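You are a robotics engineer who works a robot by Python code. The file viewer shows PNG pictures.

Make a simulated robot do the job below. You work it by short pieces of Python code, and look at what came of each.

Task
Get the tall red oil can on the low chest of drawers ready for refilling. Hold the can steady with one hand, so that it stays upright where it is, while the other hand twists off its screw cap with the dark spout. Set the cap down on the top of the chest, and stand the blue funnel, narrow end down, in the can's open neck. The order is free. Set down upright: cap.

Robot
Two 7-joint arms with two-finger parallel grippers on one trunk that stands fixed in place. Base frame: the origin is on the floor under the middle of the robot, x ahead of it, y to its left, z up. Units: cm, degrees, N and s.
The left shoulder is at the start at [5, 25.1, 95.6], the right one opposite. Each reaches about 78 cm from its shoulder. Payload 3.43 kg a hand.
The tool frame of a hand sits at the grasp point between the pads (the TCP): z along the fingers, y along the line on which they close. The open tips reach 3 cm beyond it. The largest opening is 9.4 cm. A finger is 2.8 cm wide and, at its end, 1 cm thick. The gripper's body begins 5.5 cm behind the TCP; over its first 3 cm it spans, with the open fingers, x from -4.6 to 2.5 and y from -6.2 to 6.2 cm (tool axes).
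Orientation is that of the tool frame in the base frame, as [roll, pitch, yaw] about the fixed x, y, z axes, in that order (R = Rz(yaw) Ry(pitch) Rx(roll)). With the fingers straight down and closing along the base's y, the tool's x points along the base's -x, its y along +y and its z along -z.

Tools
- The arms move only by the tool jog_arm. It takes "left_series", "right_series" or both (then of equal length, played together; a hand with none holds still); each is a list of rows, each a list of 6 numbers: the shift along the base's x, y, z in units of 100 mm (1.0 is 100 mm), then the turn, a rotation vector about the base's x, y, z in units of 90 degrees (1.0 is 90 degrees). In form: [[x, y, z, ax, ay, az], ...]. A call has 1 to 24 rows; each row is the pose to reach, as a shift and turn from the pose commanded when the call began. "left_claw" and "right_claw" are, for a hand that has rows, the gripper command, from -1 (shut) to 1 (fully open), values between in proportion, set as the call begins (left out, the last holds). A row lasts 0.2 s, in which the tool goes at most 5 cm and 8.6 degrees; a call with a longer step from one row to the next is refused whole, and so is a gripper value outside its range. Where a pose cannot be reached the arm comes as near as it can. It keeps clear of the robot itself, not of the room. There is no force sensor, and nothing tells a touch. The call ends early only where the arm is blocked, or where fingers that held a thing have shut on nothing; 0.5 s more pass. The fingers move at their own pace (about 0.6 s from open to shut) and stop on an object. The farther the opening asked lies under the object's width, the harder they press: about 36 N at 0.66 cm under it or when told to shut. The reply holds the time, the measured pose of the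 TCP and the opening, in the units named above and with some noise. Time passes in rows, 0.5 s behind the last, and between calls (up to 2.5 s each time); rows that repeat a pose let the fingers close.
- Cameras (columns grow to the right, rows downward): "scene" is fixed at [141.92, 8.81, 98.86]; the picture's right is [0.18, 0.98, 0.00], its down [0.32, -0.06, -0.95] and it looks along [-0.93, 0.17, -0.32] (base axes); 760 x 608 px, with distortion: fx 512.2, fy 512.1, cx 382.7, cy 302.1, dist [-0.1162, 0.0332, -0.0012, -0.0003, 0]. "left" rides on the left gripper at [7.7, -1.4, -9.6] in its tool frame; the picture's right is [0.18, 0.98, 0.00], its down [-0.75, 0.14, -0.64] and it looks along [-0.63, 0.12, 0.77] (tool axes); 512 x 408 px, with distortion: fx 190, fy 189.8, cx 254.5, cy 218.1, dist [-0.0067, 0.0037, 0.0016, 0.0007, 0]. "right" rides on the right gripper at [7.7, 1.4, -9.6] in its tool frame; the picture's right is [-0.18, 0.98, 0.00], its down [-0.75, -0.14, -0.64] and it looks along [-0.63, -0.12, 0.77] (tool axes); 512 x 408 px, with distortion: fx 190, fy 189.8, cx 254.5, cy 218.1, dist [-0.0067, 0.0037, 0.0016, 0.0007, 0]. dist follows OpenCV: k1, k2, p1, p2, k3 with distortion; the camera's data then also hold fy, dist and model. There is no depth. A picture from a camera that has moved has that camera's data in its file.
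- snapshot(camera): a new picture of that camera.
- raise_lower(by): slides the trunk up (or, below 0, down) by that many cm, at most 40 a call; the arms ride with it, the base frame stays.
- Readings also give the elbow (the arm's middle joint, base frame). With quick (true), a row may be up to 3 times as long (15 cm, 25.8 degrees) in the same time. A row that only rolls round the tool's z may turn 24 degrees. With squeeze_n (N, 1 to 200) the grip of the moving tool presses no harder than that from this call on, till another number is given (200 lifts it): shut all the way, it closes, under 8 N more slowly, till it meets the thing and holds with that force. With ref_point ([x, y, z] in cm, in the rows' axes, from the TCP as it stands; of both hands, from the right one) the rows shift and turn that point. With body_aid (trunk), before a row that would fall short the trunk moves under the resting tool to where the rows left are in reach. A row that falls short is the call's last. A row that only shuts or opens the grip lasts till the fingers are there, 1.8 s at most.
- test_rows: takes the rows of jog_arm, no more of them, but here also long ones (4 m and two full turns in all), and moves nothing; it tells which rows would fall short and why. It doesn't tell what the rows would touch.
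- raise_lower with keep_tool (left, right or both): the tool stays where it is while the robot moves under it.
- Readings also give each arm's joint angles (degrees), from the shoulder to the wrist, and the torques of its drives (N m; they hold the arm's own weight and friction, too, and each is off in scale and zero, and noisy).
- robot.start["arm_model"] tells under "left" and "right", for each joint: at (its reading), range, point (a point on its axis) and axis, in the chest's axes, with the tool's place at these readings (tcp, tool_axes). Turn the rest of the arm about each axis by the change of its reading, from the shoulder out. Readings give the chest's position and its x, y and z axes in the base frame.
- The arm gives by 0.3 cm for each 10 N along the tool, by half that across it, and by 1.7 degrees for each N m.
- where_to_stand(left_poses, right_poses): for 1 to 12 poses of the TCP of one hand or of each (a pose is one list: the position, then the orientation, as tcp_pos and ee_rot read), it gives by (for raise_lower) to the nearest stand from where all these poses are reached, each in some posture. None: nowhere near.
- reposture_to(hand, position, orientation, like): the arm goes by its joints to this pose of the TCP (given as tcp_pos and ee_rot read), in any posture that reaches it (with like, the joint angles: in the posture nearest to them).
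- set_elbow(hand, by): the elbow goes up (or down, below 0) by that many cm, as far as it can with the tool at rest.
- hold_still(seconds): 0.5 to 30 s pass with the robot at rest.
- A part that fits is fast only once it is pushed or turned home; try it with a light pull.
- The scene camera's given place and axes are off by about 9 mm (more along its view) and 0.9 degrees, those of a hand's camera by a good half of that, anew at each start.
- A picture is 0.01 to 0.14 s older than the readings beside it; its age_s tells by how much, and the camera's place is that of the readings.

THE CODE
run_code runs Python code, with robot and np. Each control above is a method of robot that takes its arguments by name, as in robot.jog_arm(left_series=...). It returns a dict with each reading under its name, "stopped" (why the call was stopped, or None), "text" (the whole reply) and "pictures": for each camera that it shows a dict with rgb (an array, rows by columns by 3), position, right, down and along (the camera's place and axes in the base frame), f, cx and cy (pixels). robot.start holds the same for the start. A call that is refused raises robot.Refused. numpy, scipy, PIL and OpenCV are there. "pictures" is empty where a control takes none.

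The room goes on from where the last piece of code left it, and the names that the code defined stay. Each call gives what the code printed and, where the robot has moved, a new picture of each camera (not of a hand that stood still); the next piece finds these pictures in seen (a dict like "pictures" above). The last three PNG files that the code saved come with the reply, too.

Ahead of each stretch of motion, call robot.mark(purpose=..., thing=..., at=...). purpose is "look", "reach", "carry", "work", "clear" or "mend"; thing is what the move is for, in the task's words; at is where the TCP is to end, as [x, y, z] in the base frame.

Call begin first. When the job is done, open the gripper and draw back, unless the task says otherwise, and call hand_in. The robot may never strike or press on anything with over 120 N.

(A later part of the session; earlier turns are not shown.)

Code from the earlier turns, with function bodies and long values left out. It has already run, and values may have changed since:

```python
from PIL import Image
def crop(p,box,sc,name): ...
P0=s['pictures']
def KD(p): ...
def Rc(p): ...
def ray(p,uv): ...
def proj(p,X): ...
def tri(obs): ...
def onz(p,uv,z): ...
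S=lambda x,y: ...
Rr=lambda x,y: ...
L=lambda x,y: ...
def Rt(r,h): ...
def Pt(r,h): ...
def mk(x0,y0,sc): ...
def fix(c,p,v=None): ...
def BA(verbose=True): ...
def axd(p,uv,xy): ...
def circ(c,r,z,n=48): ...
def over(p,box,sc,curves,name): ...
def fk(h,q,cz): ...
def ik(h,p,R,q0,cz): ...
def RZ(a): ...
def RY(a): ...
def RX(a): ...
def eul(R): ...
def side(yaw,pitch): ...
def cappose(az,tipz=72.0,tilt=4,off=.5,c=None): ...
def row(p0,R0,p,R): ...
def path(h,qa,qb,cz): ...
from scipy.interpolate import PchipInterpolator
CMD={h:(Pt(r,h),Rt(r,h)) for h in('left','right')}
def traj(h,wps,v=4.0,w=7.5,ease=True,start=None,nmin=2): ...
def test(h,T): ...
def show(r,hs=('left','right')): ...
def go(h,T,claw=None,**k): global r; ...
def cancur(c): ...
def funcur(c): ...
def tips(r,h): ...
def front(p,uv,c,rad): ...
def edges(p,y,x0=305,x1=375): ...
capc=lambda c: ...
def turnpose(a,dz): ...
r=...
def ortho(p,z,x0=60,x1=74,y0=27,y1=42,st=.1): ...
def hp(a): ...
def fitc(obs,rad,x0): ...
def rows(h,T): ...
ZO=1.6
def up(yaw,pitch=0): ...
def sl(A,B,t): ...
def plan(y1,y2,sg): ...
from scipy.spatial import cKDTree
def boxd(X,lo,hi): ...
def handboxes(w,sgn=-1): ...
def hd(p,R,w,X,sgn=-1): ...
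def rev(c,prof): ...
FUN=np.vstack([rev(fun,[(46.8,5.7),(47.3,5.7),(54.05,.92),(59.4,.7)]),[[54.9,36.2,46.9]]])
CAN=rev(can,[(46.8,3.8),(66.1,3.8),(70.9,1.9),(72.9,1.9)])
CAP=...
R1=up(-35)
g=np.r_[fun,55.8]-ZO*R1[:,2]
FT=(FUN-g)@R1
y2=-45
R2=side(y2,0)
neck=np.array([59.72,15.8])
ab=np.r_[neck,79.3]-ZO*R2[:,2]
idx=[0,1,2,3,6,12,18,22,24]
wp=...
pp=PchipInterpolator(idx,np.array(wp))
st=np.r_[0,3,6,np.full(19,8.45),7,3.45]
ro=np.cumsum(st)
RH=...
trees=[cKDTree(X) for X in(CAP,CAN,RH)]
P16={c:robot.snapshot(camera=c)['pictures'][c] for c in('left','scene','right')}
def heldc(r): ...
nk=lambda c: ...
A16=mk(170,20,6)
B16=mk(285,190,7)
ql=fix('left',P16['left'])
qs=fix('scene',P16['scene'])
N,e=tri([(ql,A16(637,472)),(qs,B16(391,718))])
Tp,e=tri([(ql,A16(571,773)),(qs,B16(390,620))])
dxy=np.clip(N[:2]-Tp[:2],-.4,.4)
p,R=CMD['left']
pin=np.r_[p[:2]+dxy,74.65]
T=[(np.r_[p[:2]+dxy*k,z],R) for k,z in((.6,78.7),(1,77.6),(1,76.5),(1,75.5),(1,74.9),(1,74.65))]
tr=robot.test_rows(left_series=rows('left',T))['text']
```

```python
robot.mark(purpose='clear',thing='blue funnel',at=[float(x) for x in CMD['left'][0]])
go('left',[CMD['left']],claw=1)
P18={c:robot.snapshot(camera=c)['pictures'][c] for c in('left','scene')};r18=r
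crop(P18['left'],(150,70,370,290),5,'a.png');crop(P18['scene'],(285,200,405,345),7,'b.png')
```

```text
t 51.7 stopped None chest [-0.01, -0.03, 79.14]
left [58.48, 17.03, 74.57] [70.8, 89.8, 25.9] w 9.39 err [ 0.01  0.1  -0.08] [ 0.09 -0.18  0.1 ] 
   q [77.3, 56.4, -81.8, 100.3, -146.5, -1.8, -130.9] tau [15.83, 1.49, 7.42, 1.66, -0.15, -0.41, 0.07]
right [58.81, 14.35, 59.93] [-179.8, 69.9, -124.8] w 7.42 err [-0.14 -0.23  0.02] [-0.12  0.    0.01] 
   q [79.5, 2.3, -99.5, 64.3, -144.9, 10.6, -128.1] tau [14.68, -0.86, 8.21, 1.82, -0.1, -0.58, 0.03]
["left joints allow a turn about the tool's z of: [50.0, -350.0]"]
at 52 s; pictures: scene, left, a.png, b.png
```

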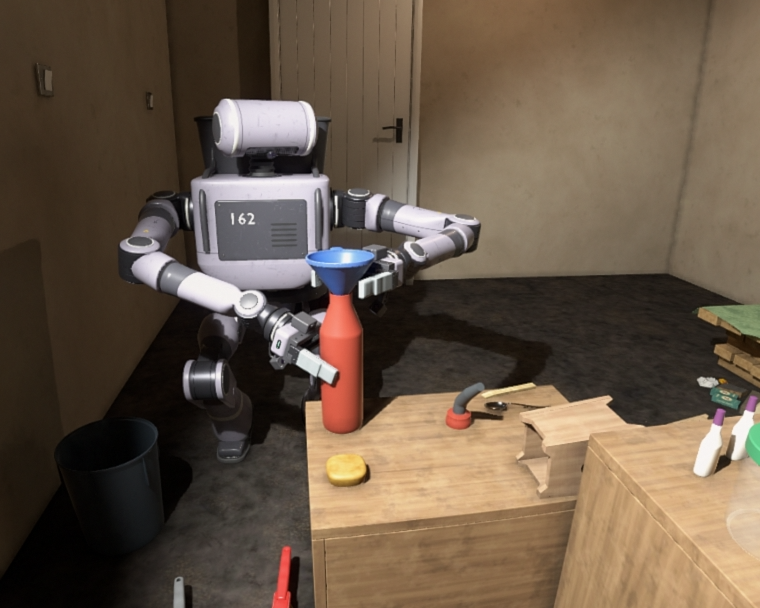

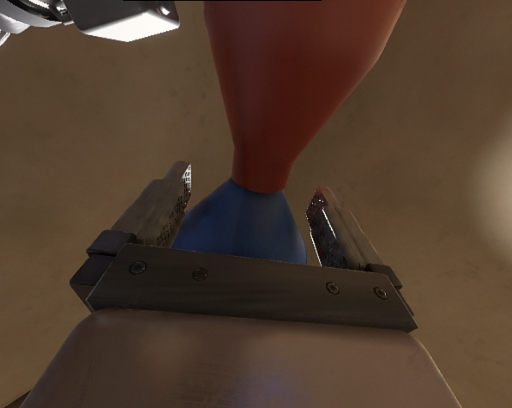

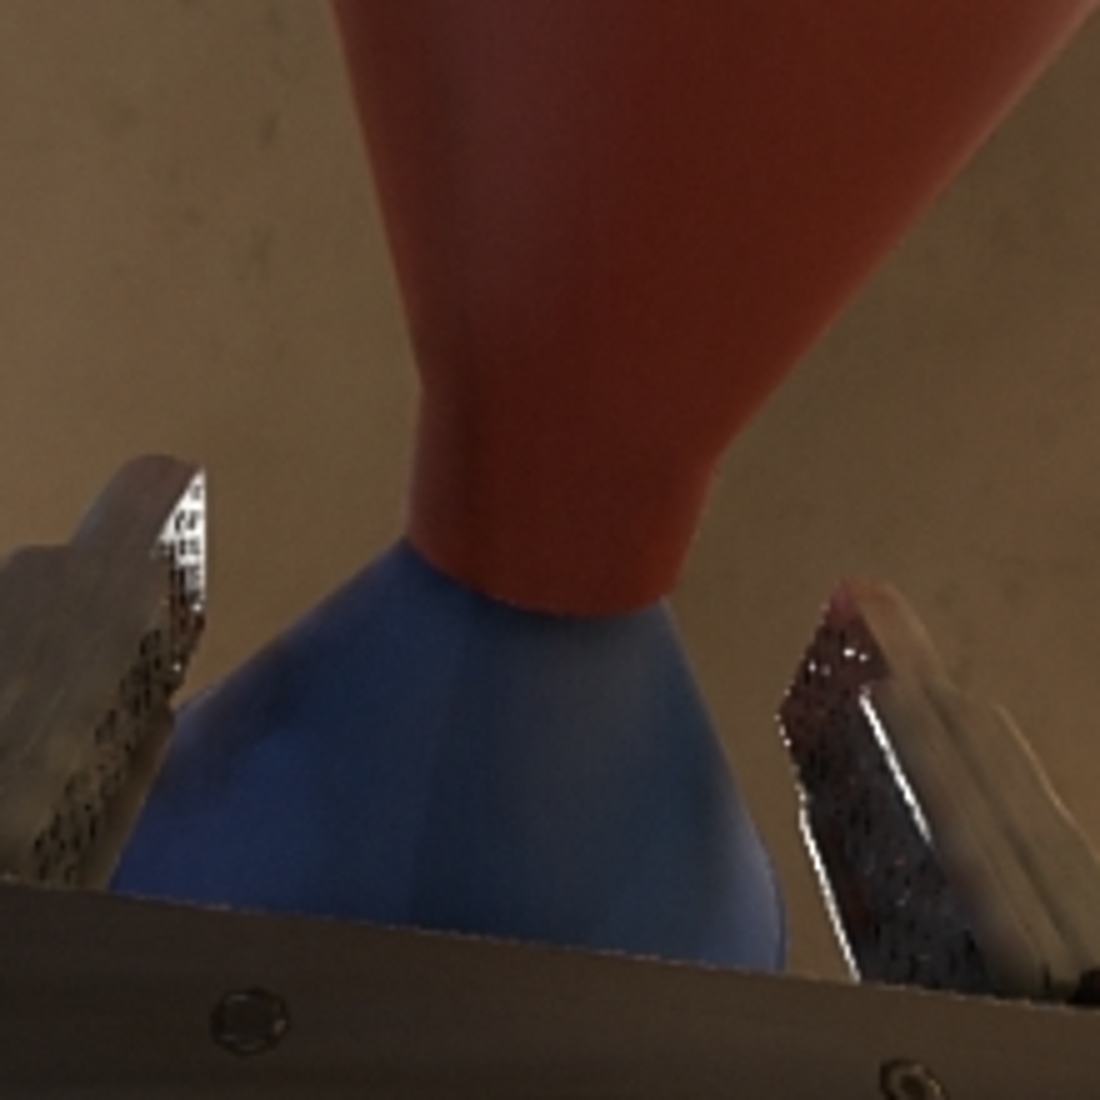

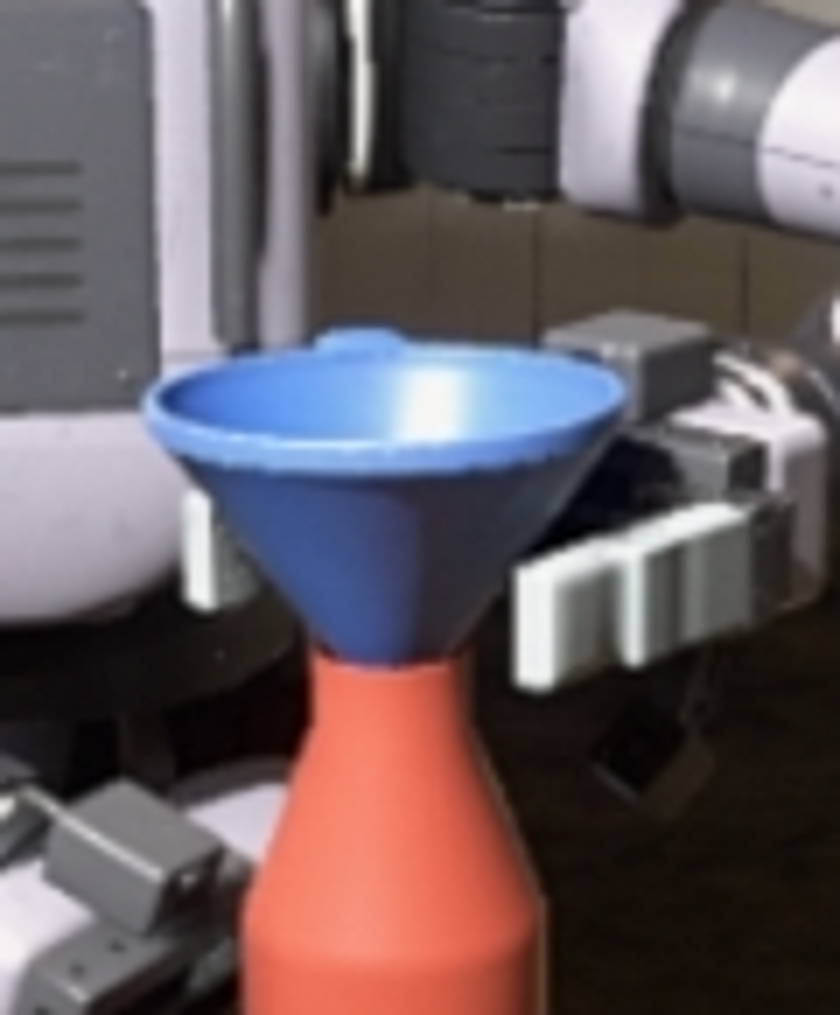

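```python
pl_,Rl_=CMD['left'];pr_,Rr2=CMD['right']
el=pl_-14*Rl_[:,2]-[0,0,1];er=pr_-14*Rr2[:,2]
ks=[.07,.22,.42,.64,.84,.96,1]
TL=[(pl_+(el-pl_)*k,Rl_) for k in ks];TR=[(pr_+(er-pr_)*k,Rr2) for k in ks]
tr=robot.test_rows(left_series=rows('left',TL),right_series=rows('right',TR))['text'];print(tr)
if 'every row' in tr:
    robot.mark(purpose='clear',thing='oil can',at=[float(x) for x in er])
    go('right',[CMD['right']],claw=1)
    if r['right_grip_width']>9.2:
        r=robot.jog_arm(left_series=rows('left',TL),right_series=rows('right',TR));CMD['left']=TL[-1];CMD['right']=TR[-1];show(r)
    P19={c:robot.snapshot(camera=c)['pictures'][c] for c in('left','scene')}
    Image.fromarray(np.hstack([np.asarray(P['scene']['rgb'])[220:550,280:650] for P in(P0,P19)]).astype('uint8')).resize((1480,660),Image.BICUBIC).save('a.png')
    crop(P19['scene'],(285,230,505,450),5,'b.png')
```

```text
every row is in reach
t 52.5 stopped None chest [0.0, -0.03, 79.14]
left [58.49, 17.03, 74.56] [72.7, 89.8, 28.0] w 9.39 err [ 0.02  0.1  -0.09] [ 0.09 -0.18  0.3 ] 
   q [77.3, 56.4, -81.8, 100.3, -146.5, -1.8, -130.9] tau [15.51, 1.58, 7.45, 1.68, -0.15, -0.41, 0.09]
right [58.8, 14.36, 59.92] [-179.8, 69.9, -124.8] w 9.41 err [-0.15 -0.22  0.01] [-0.12  0.    0.01] 
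   q [79.5, 2.3, -99.5, 64.3, -144.9, 10.6, -128.1] tau [15.04, -0.35, 8.97, 1.77, -0.02, -0.77, 0.0]
["right joints allow a turn about the tool's z of: [180.0, -70.0]"]
t 54.4 stopped None chest [0.02, 0.04, 79.12]
left [48.5, 26.91, 73.64] [68.9, 89.9, 23.9] w 9.39 err [-0.07  0.08 -0.01] [ 0.04 -0.09  0.  ] 
   q [75.4, 83.4, -85.7, 116.6, -149.8, -14.0, -127.2] tau [9.82, 2.33, 6.95, 1.04, -0.08, -0.34, 0.12]
right [51.15, 3.7, 64.74] [-179.8, 69.9, -124.8] w 9.41 err [-0.26 -0.1   0.04] [-0.12  0.    0.01] 
   q [77.4, 29.5, -89.8, 103.4, -148.7, 25.3, -129.4] tau [12.75, -0.1, 10.1, 2.83, -0.42, -0.73, 0.01]
at 54 s; pictures: scene, right, left, a.png, b.png
```

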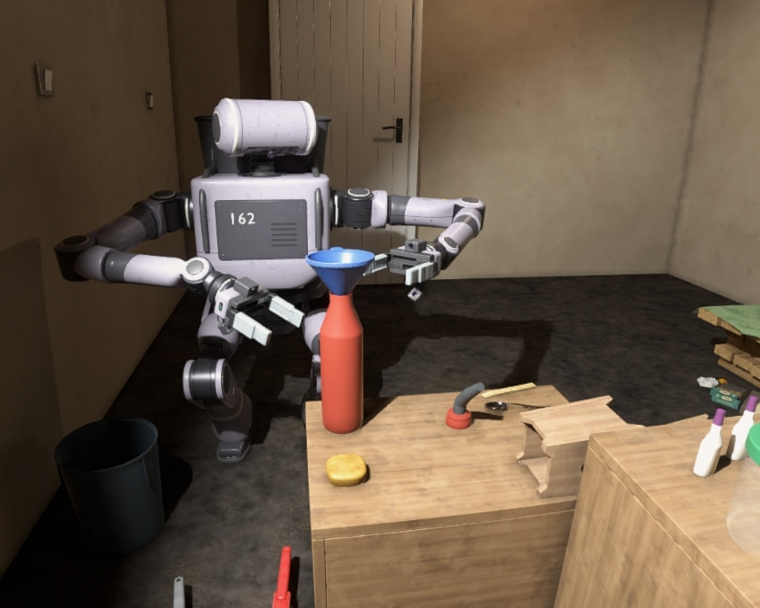

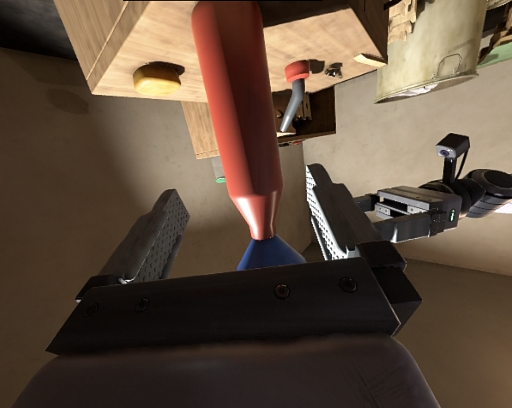

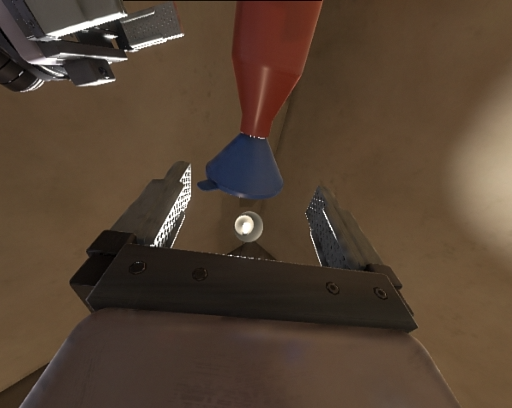

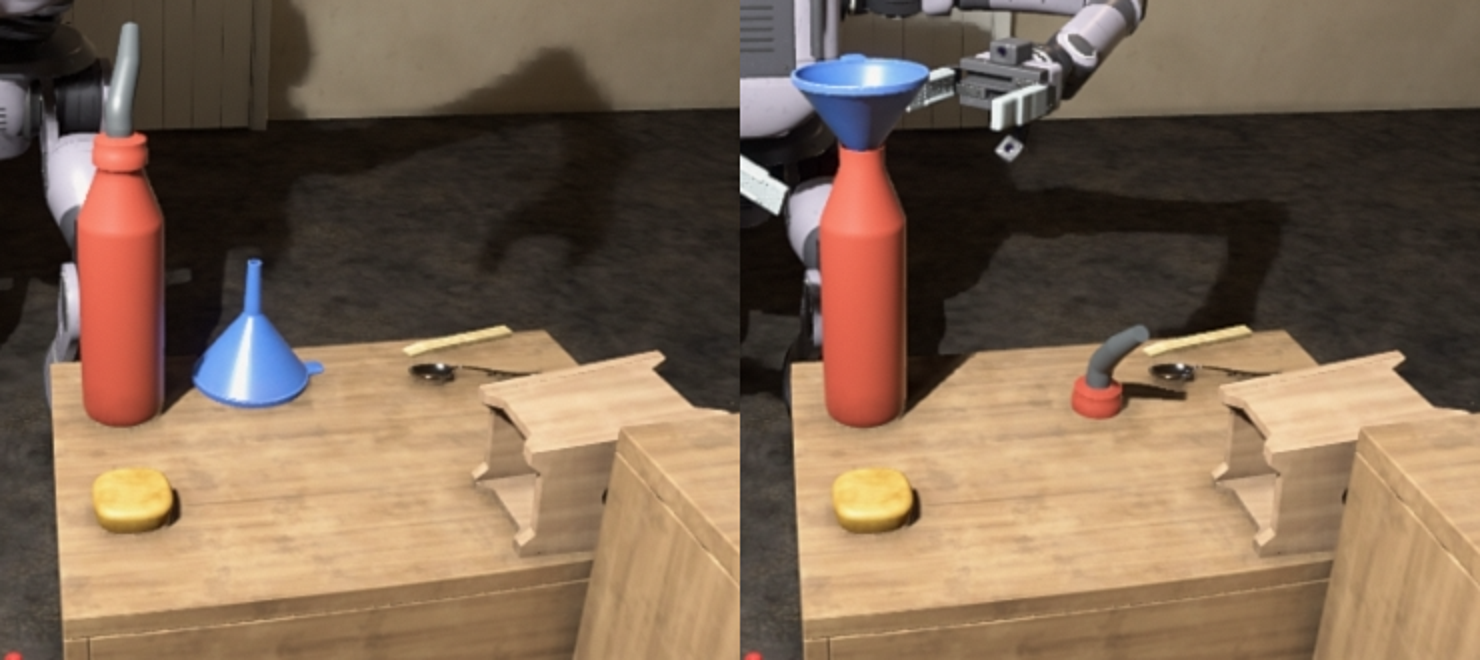

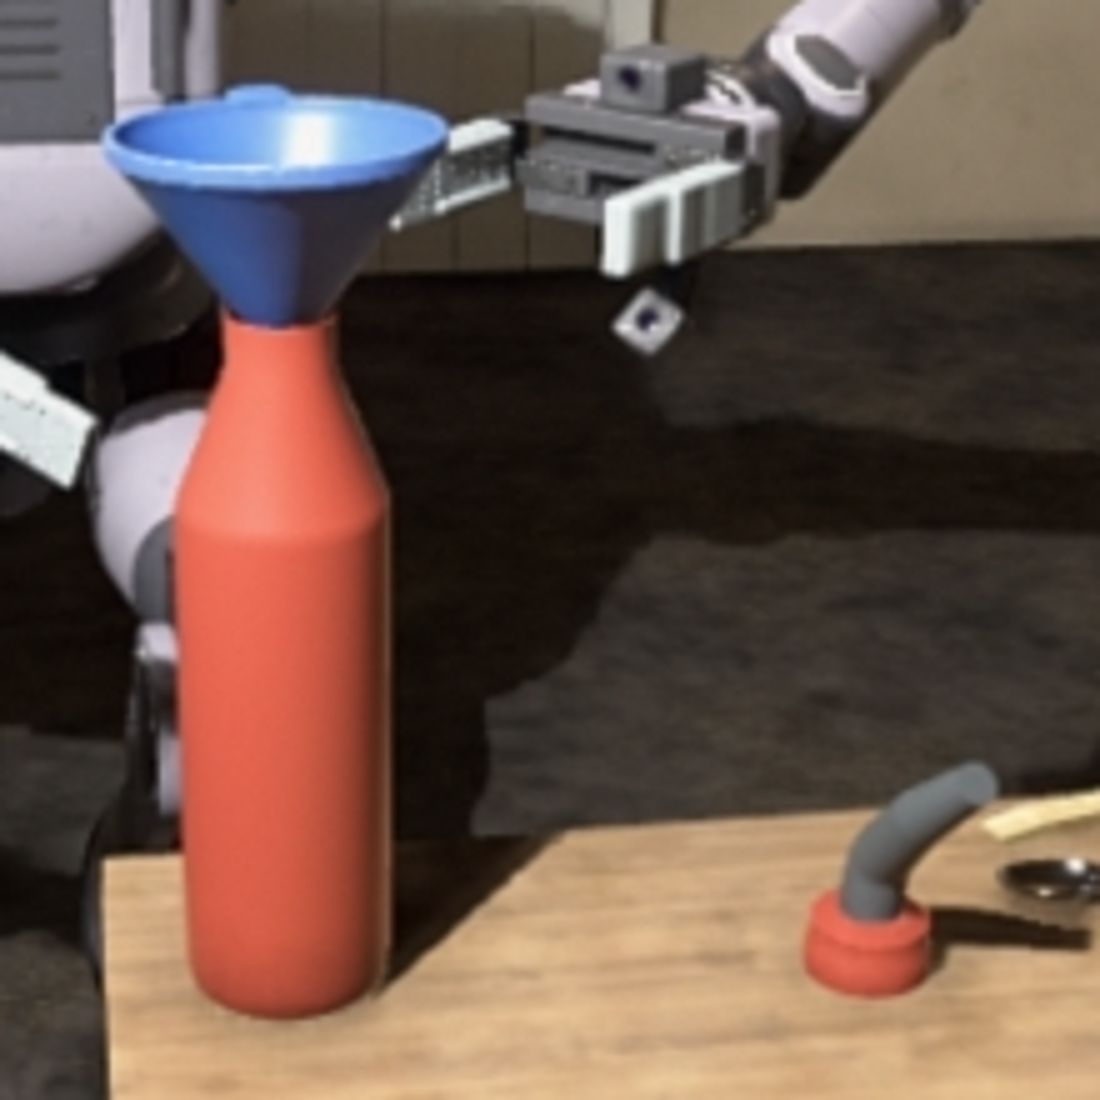

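Request:
hand_in()

```text
Handed in.
```

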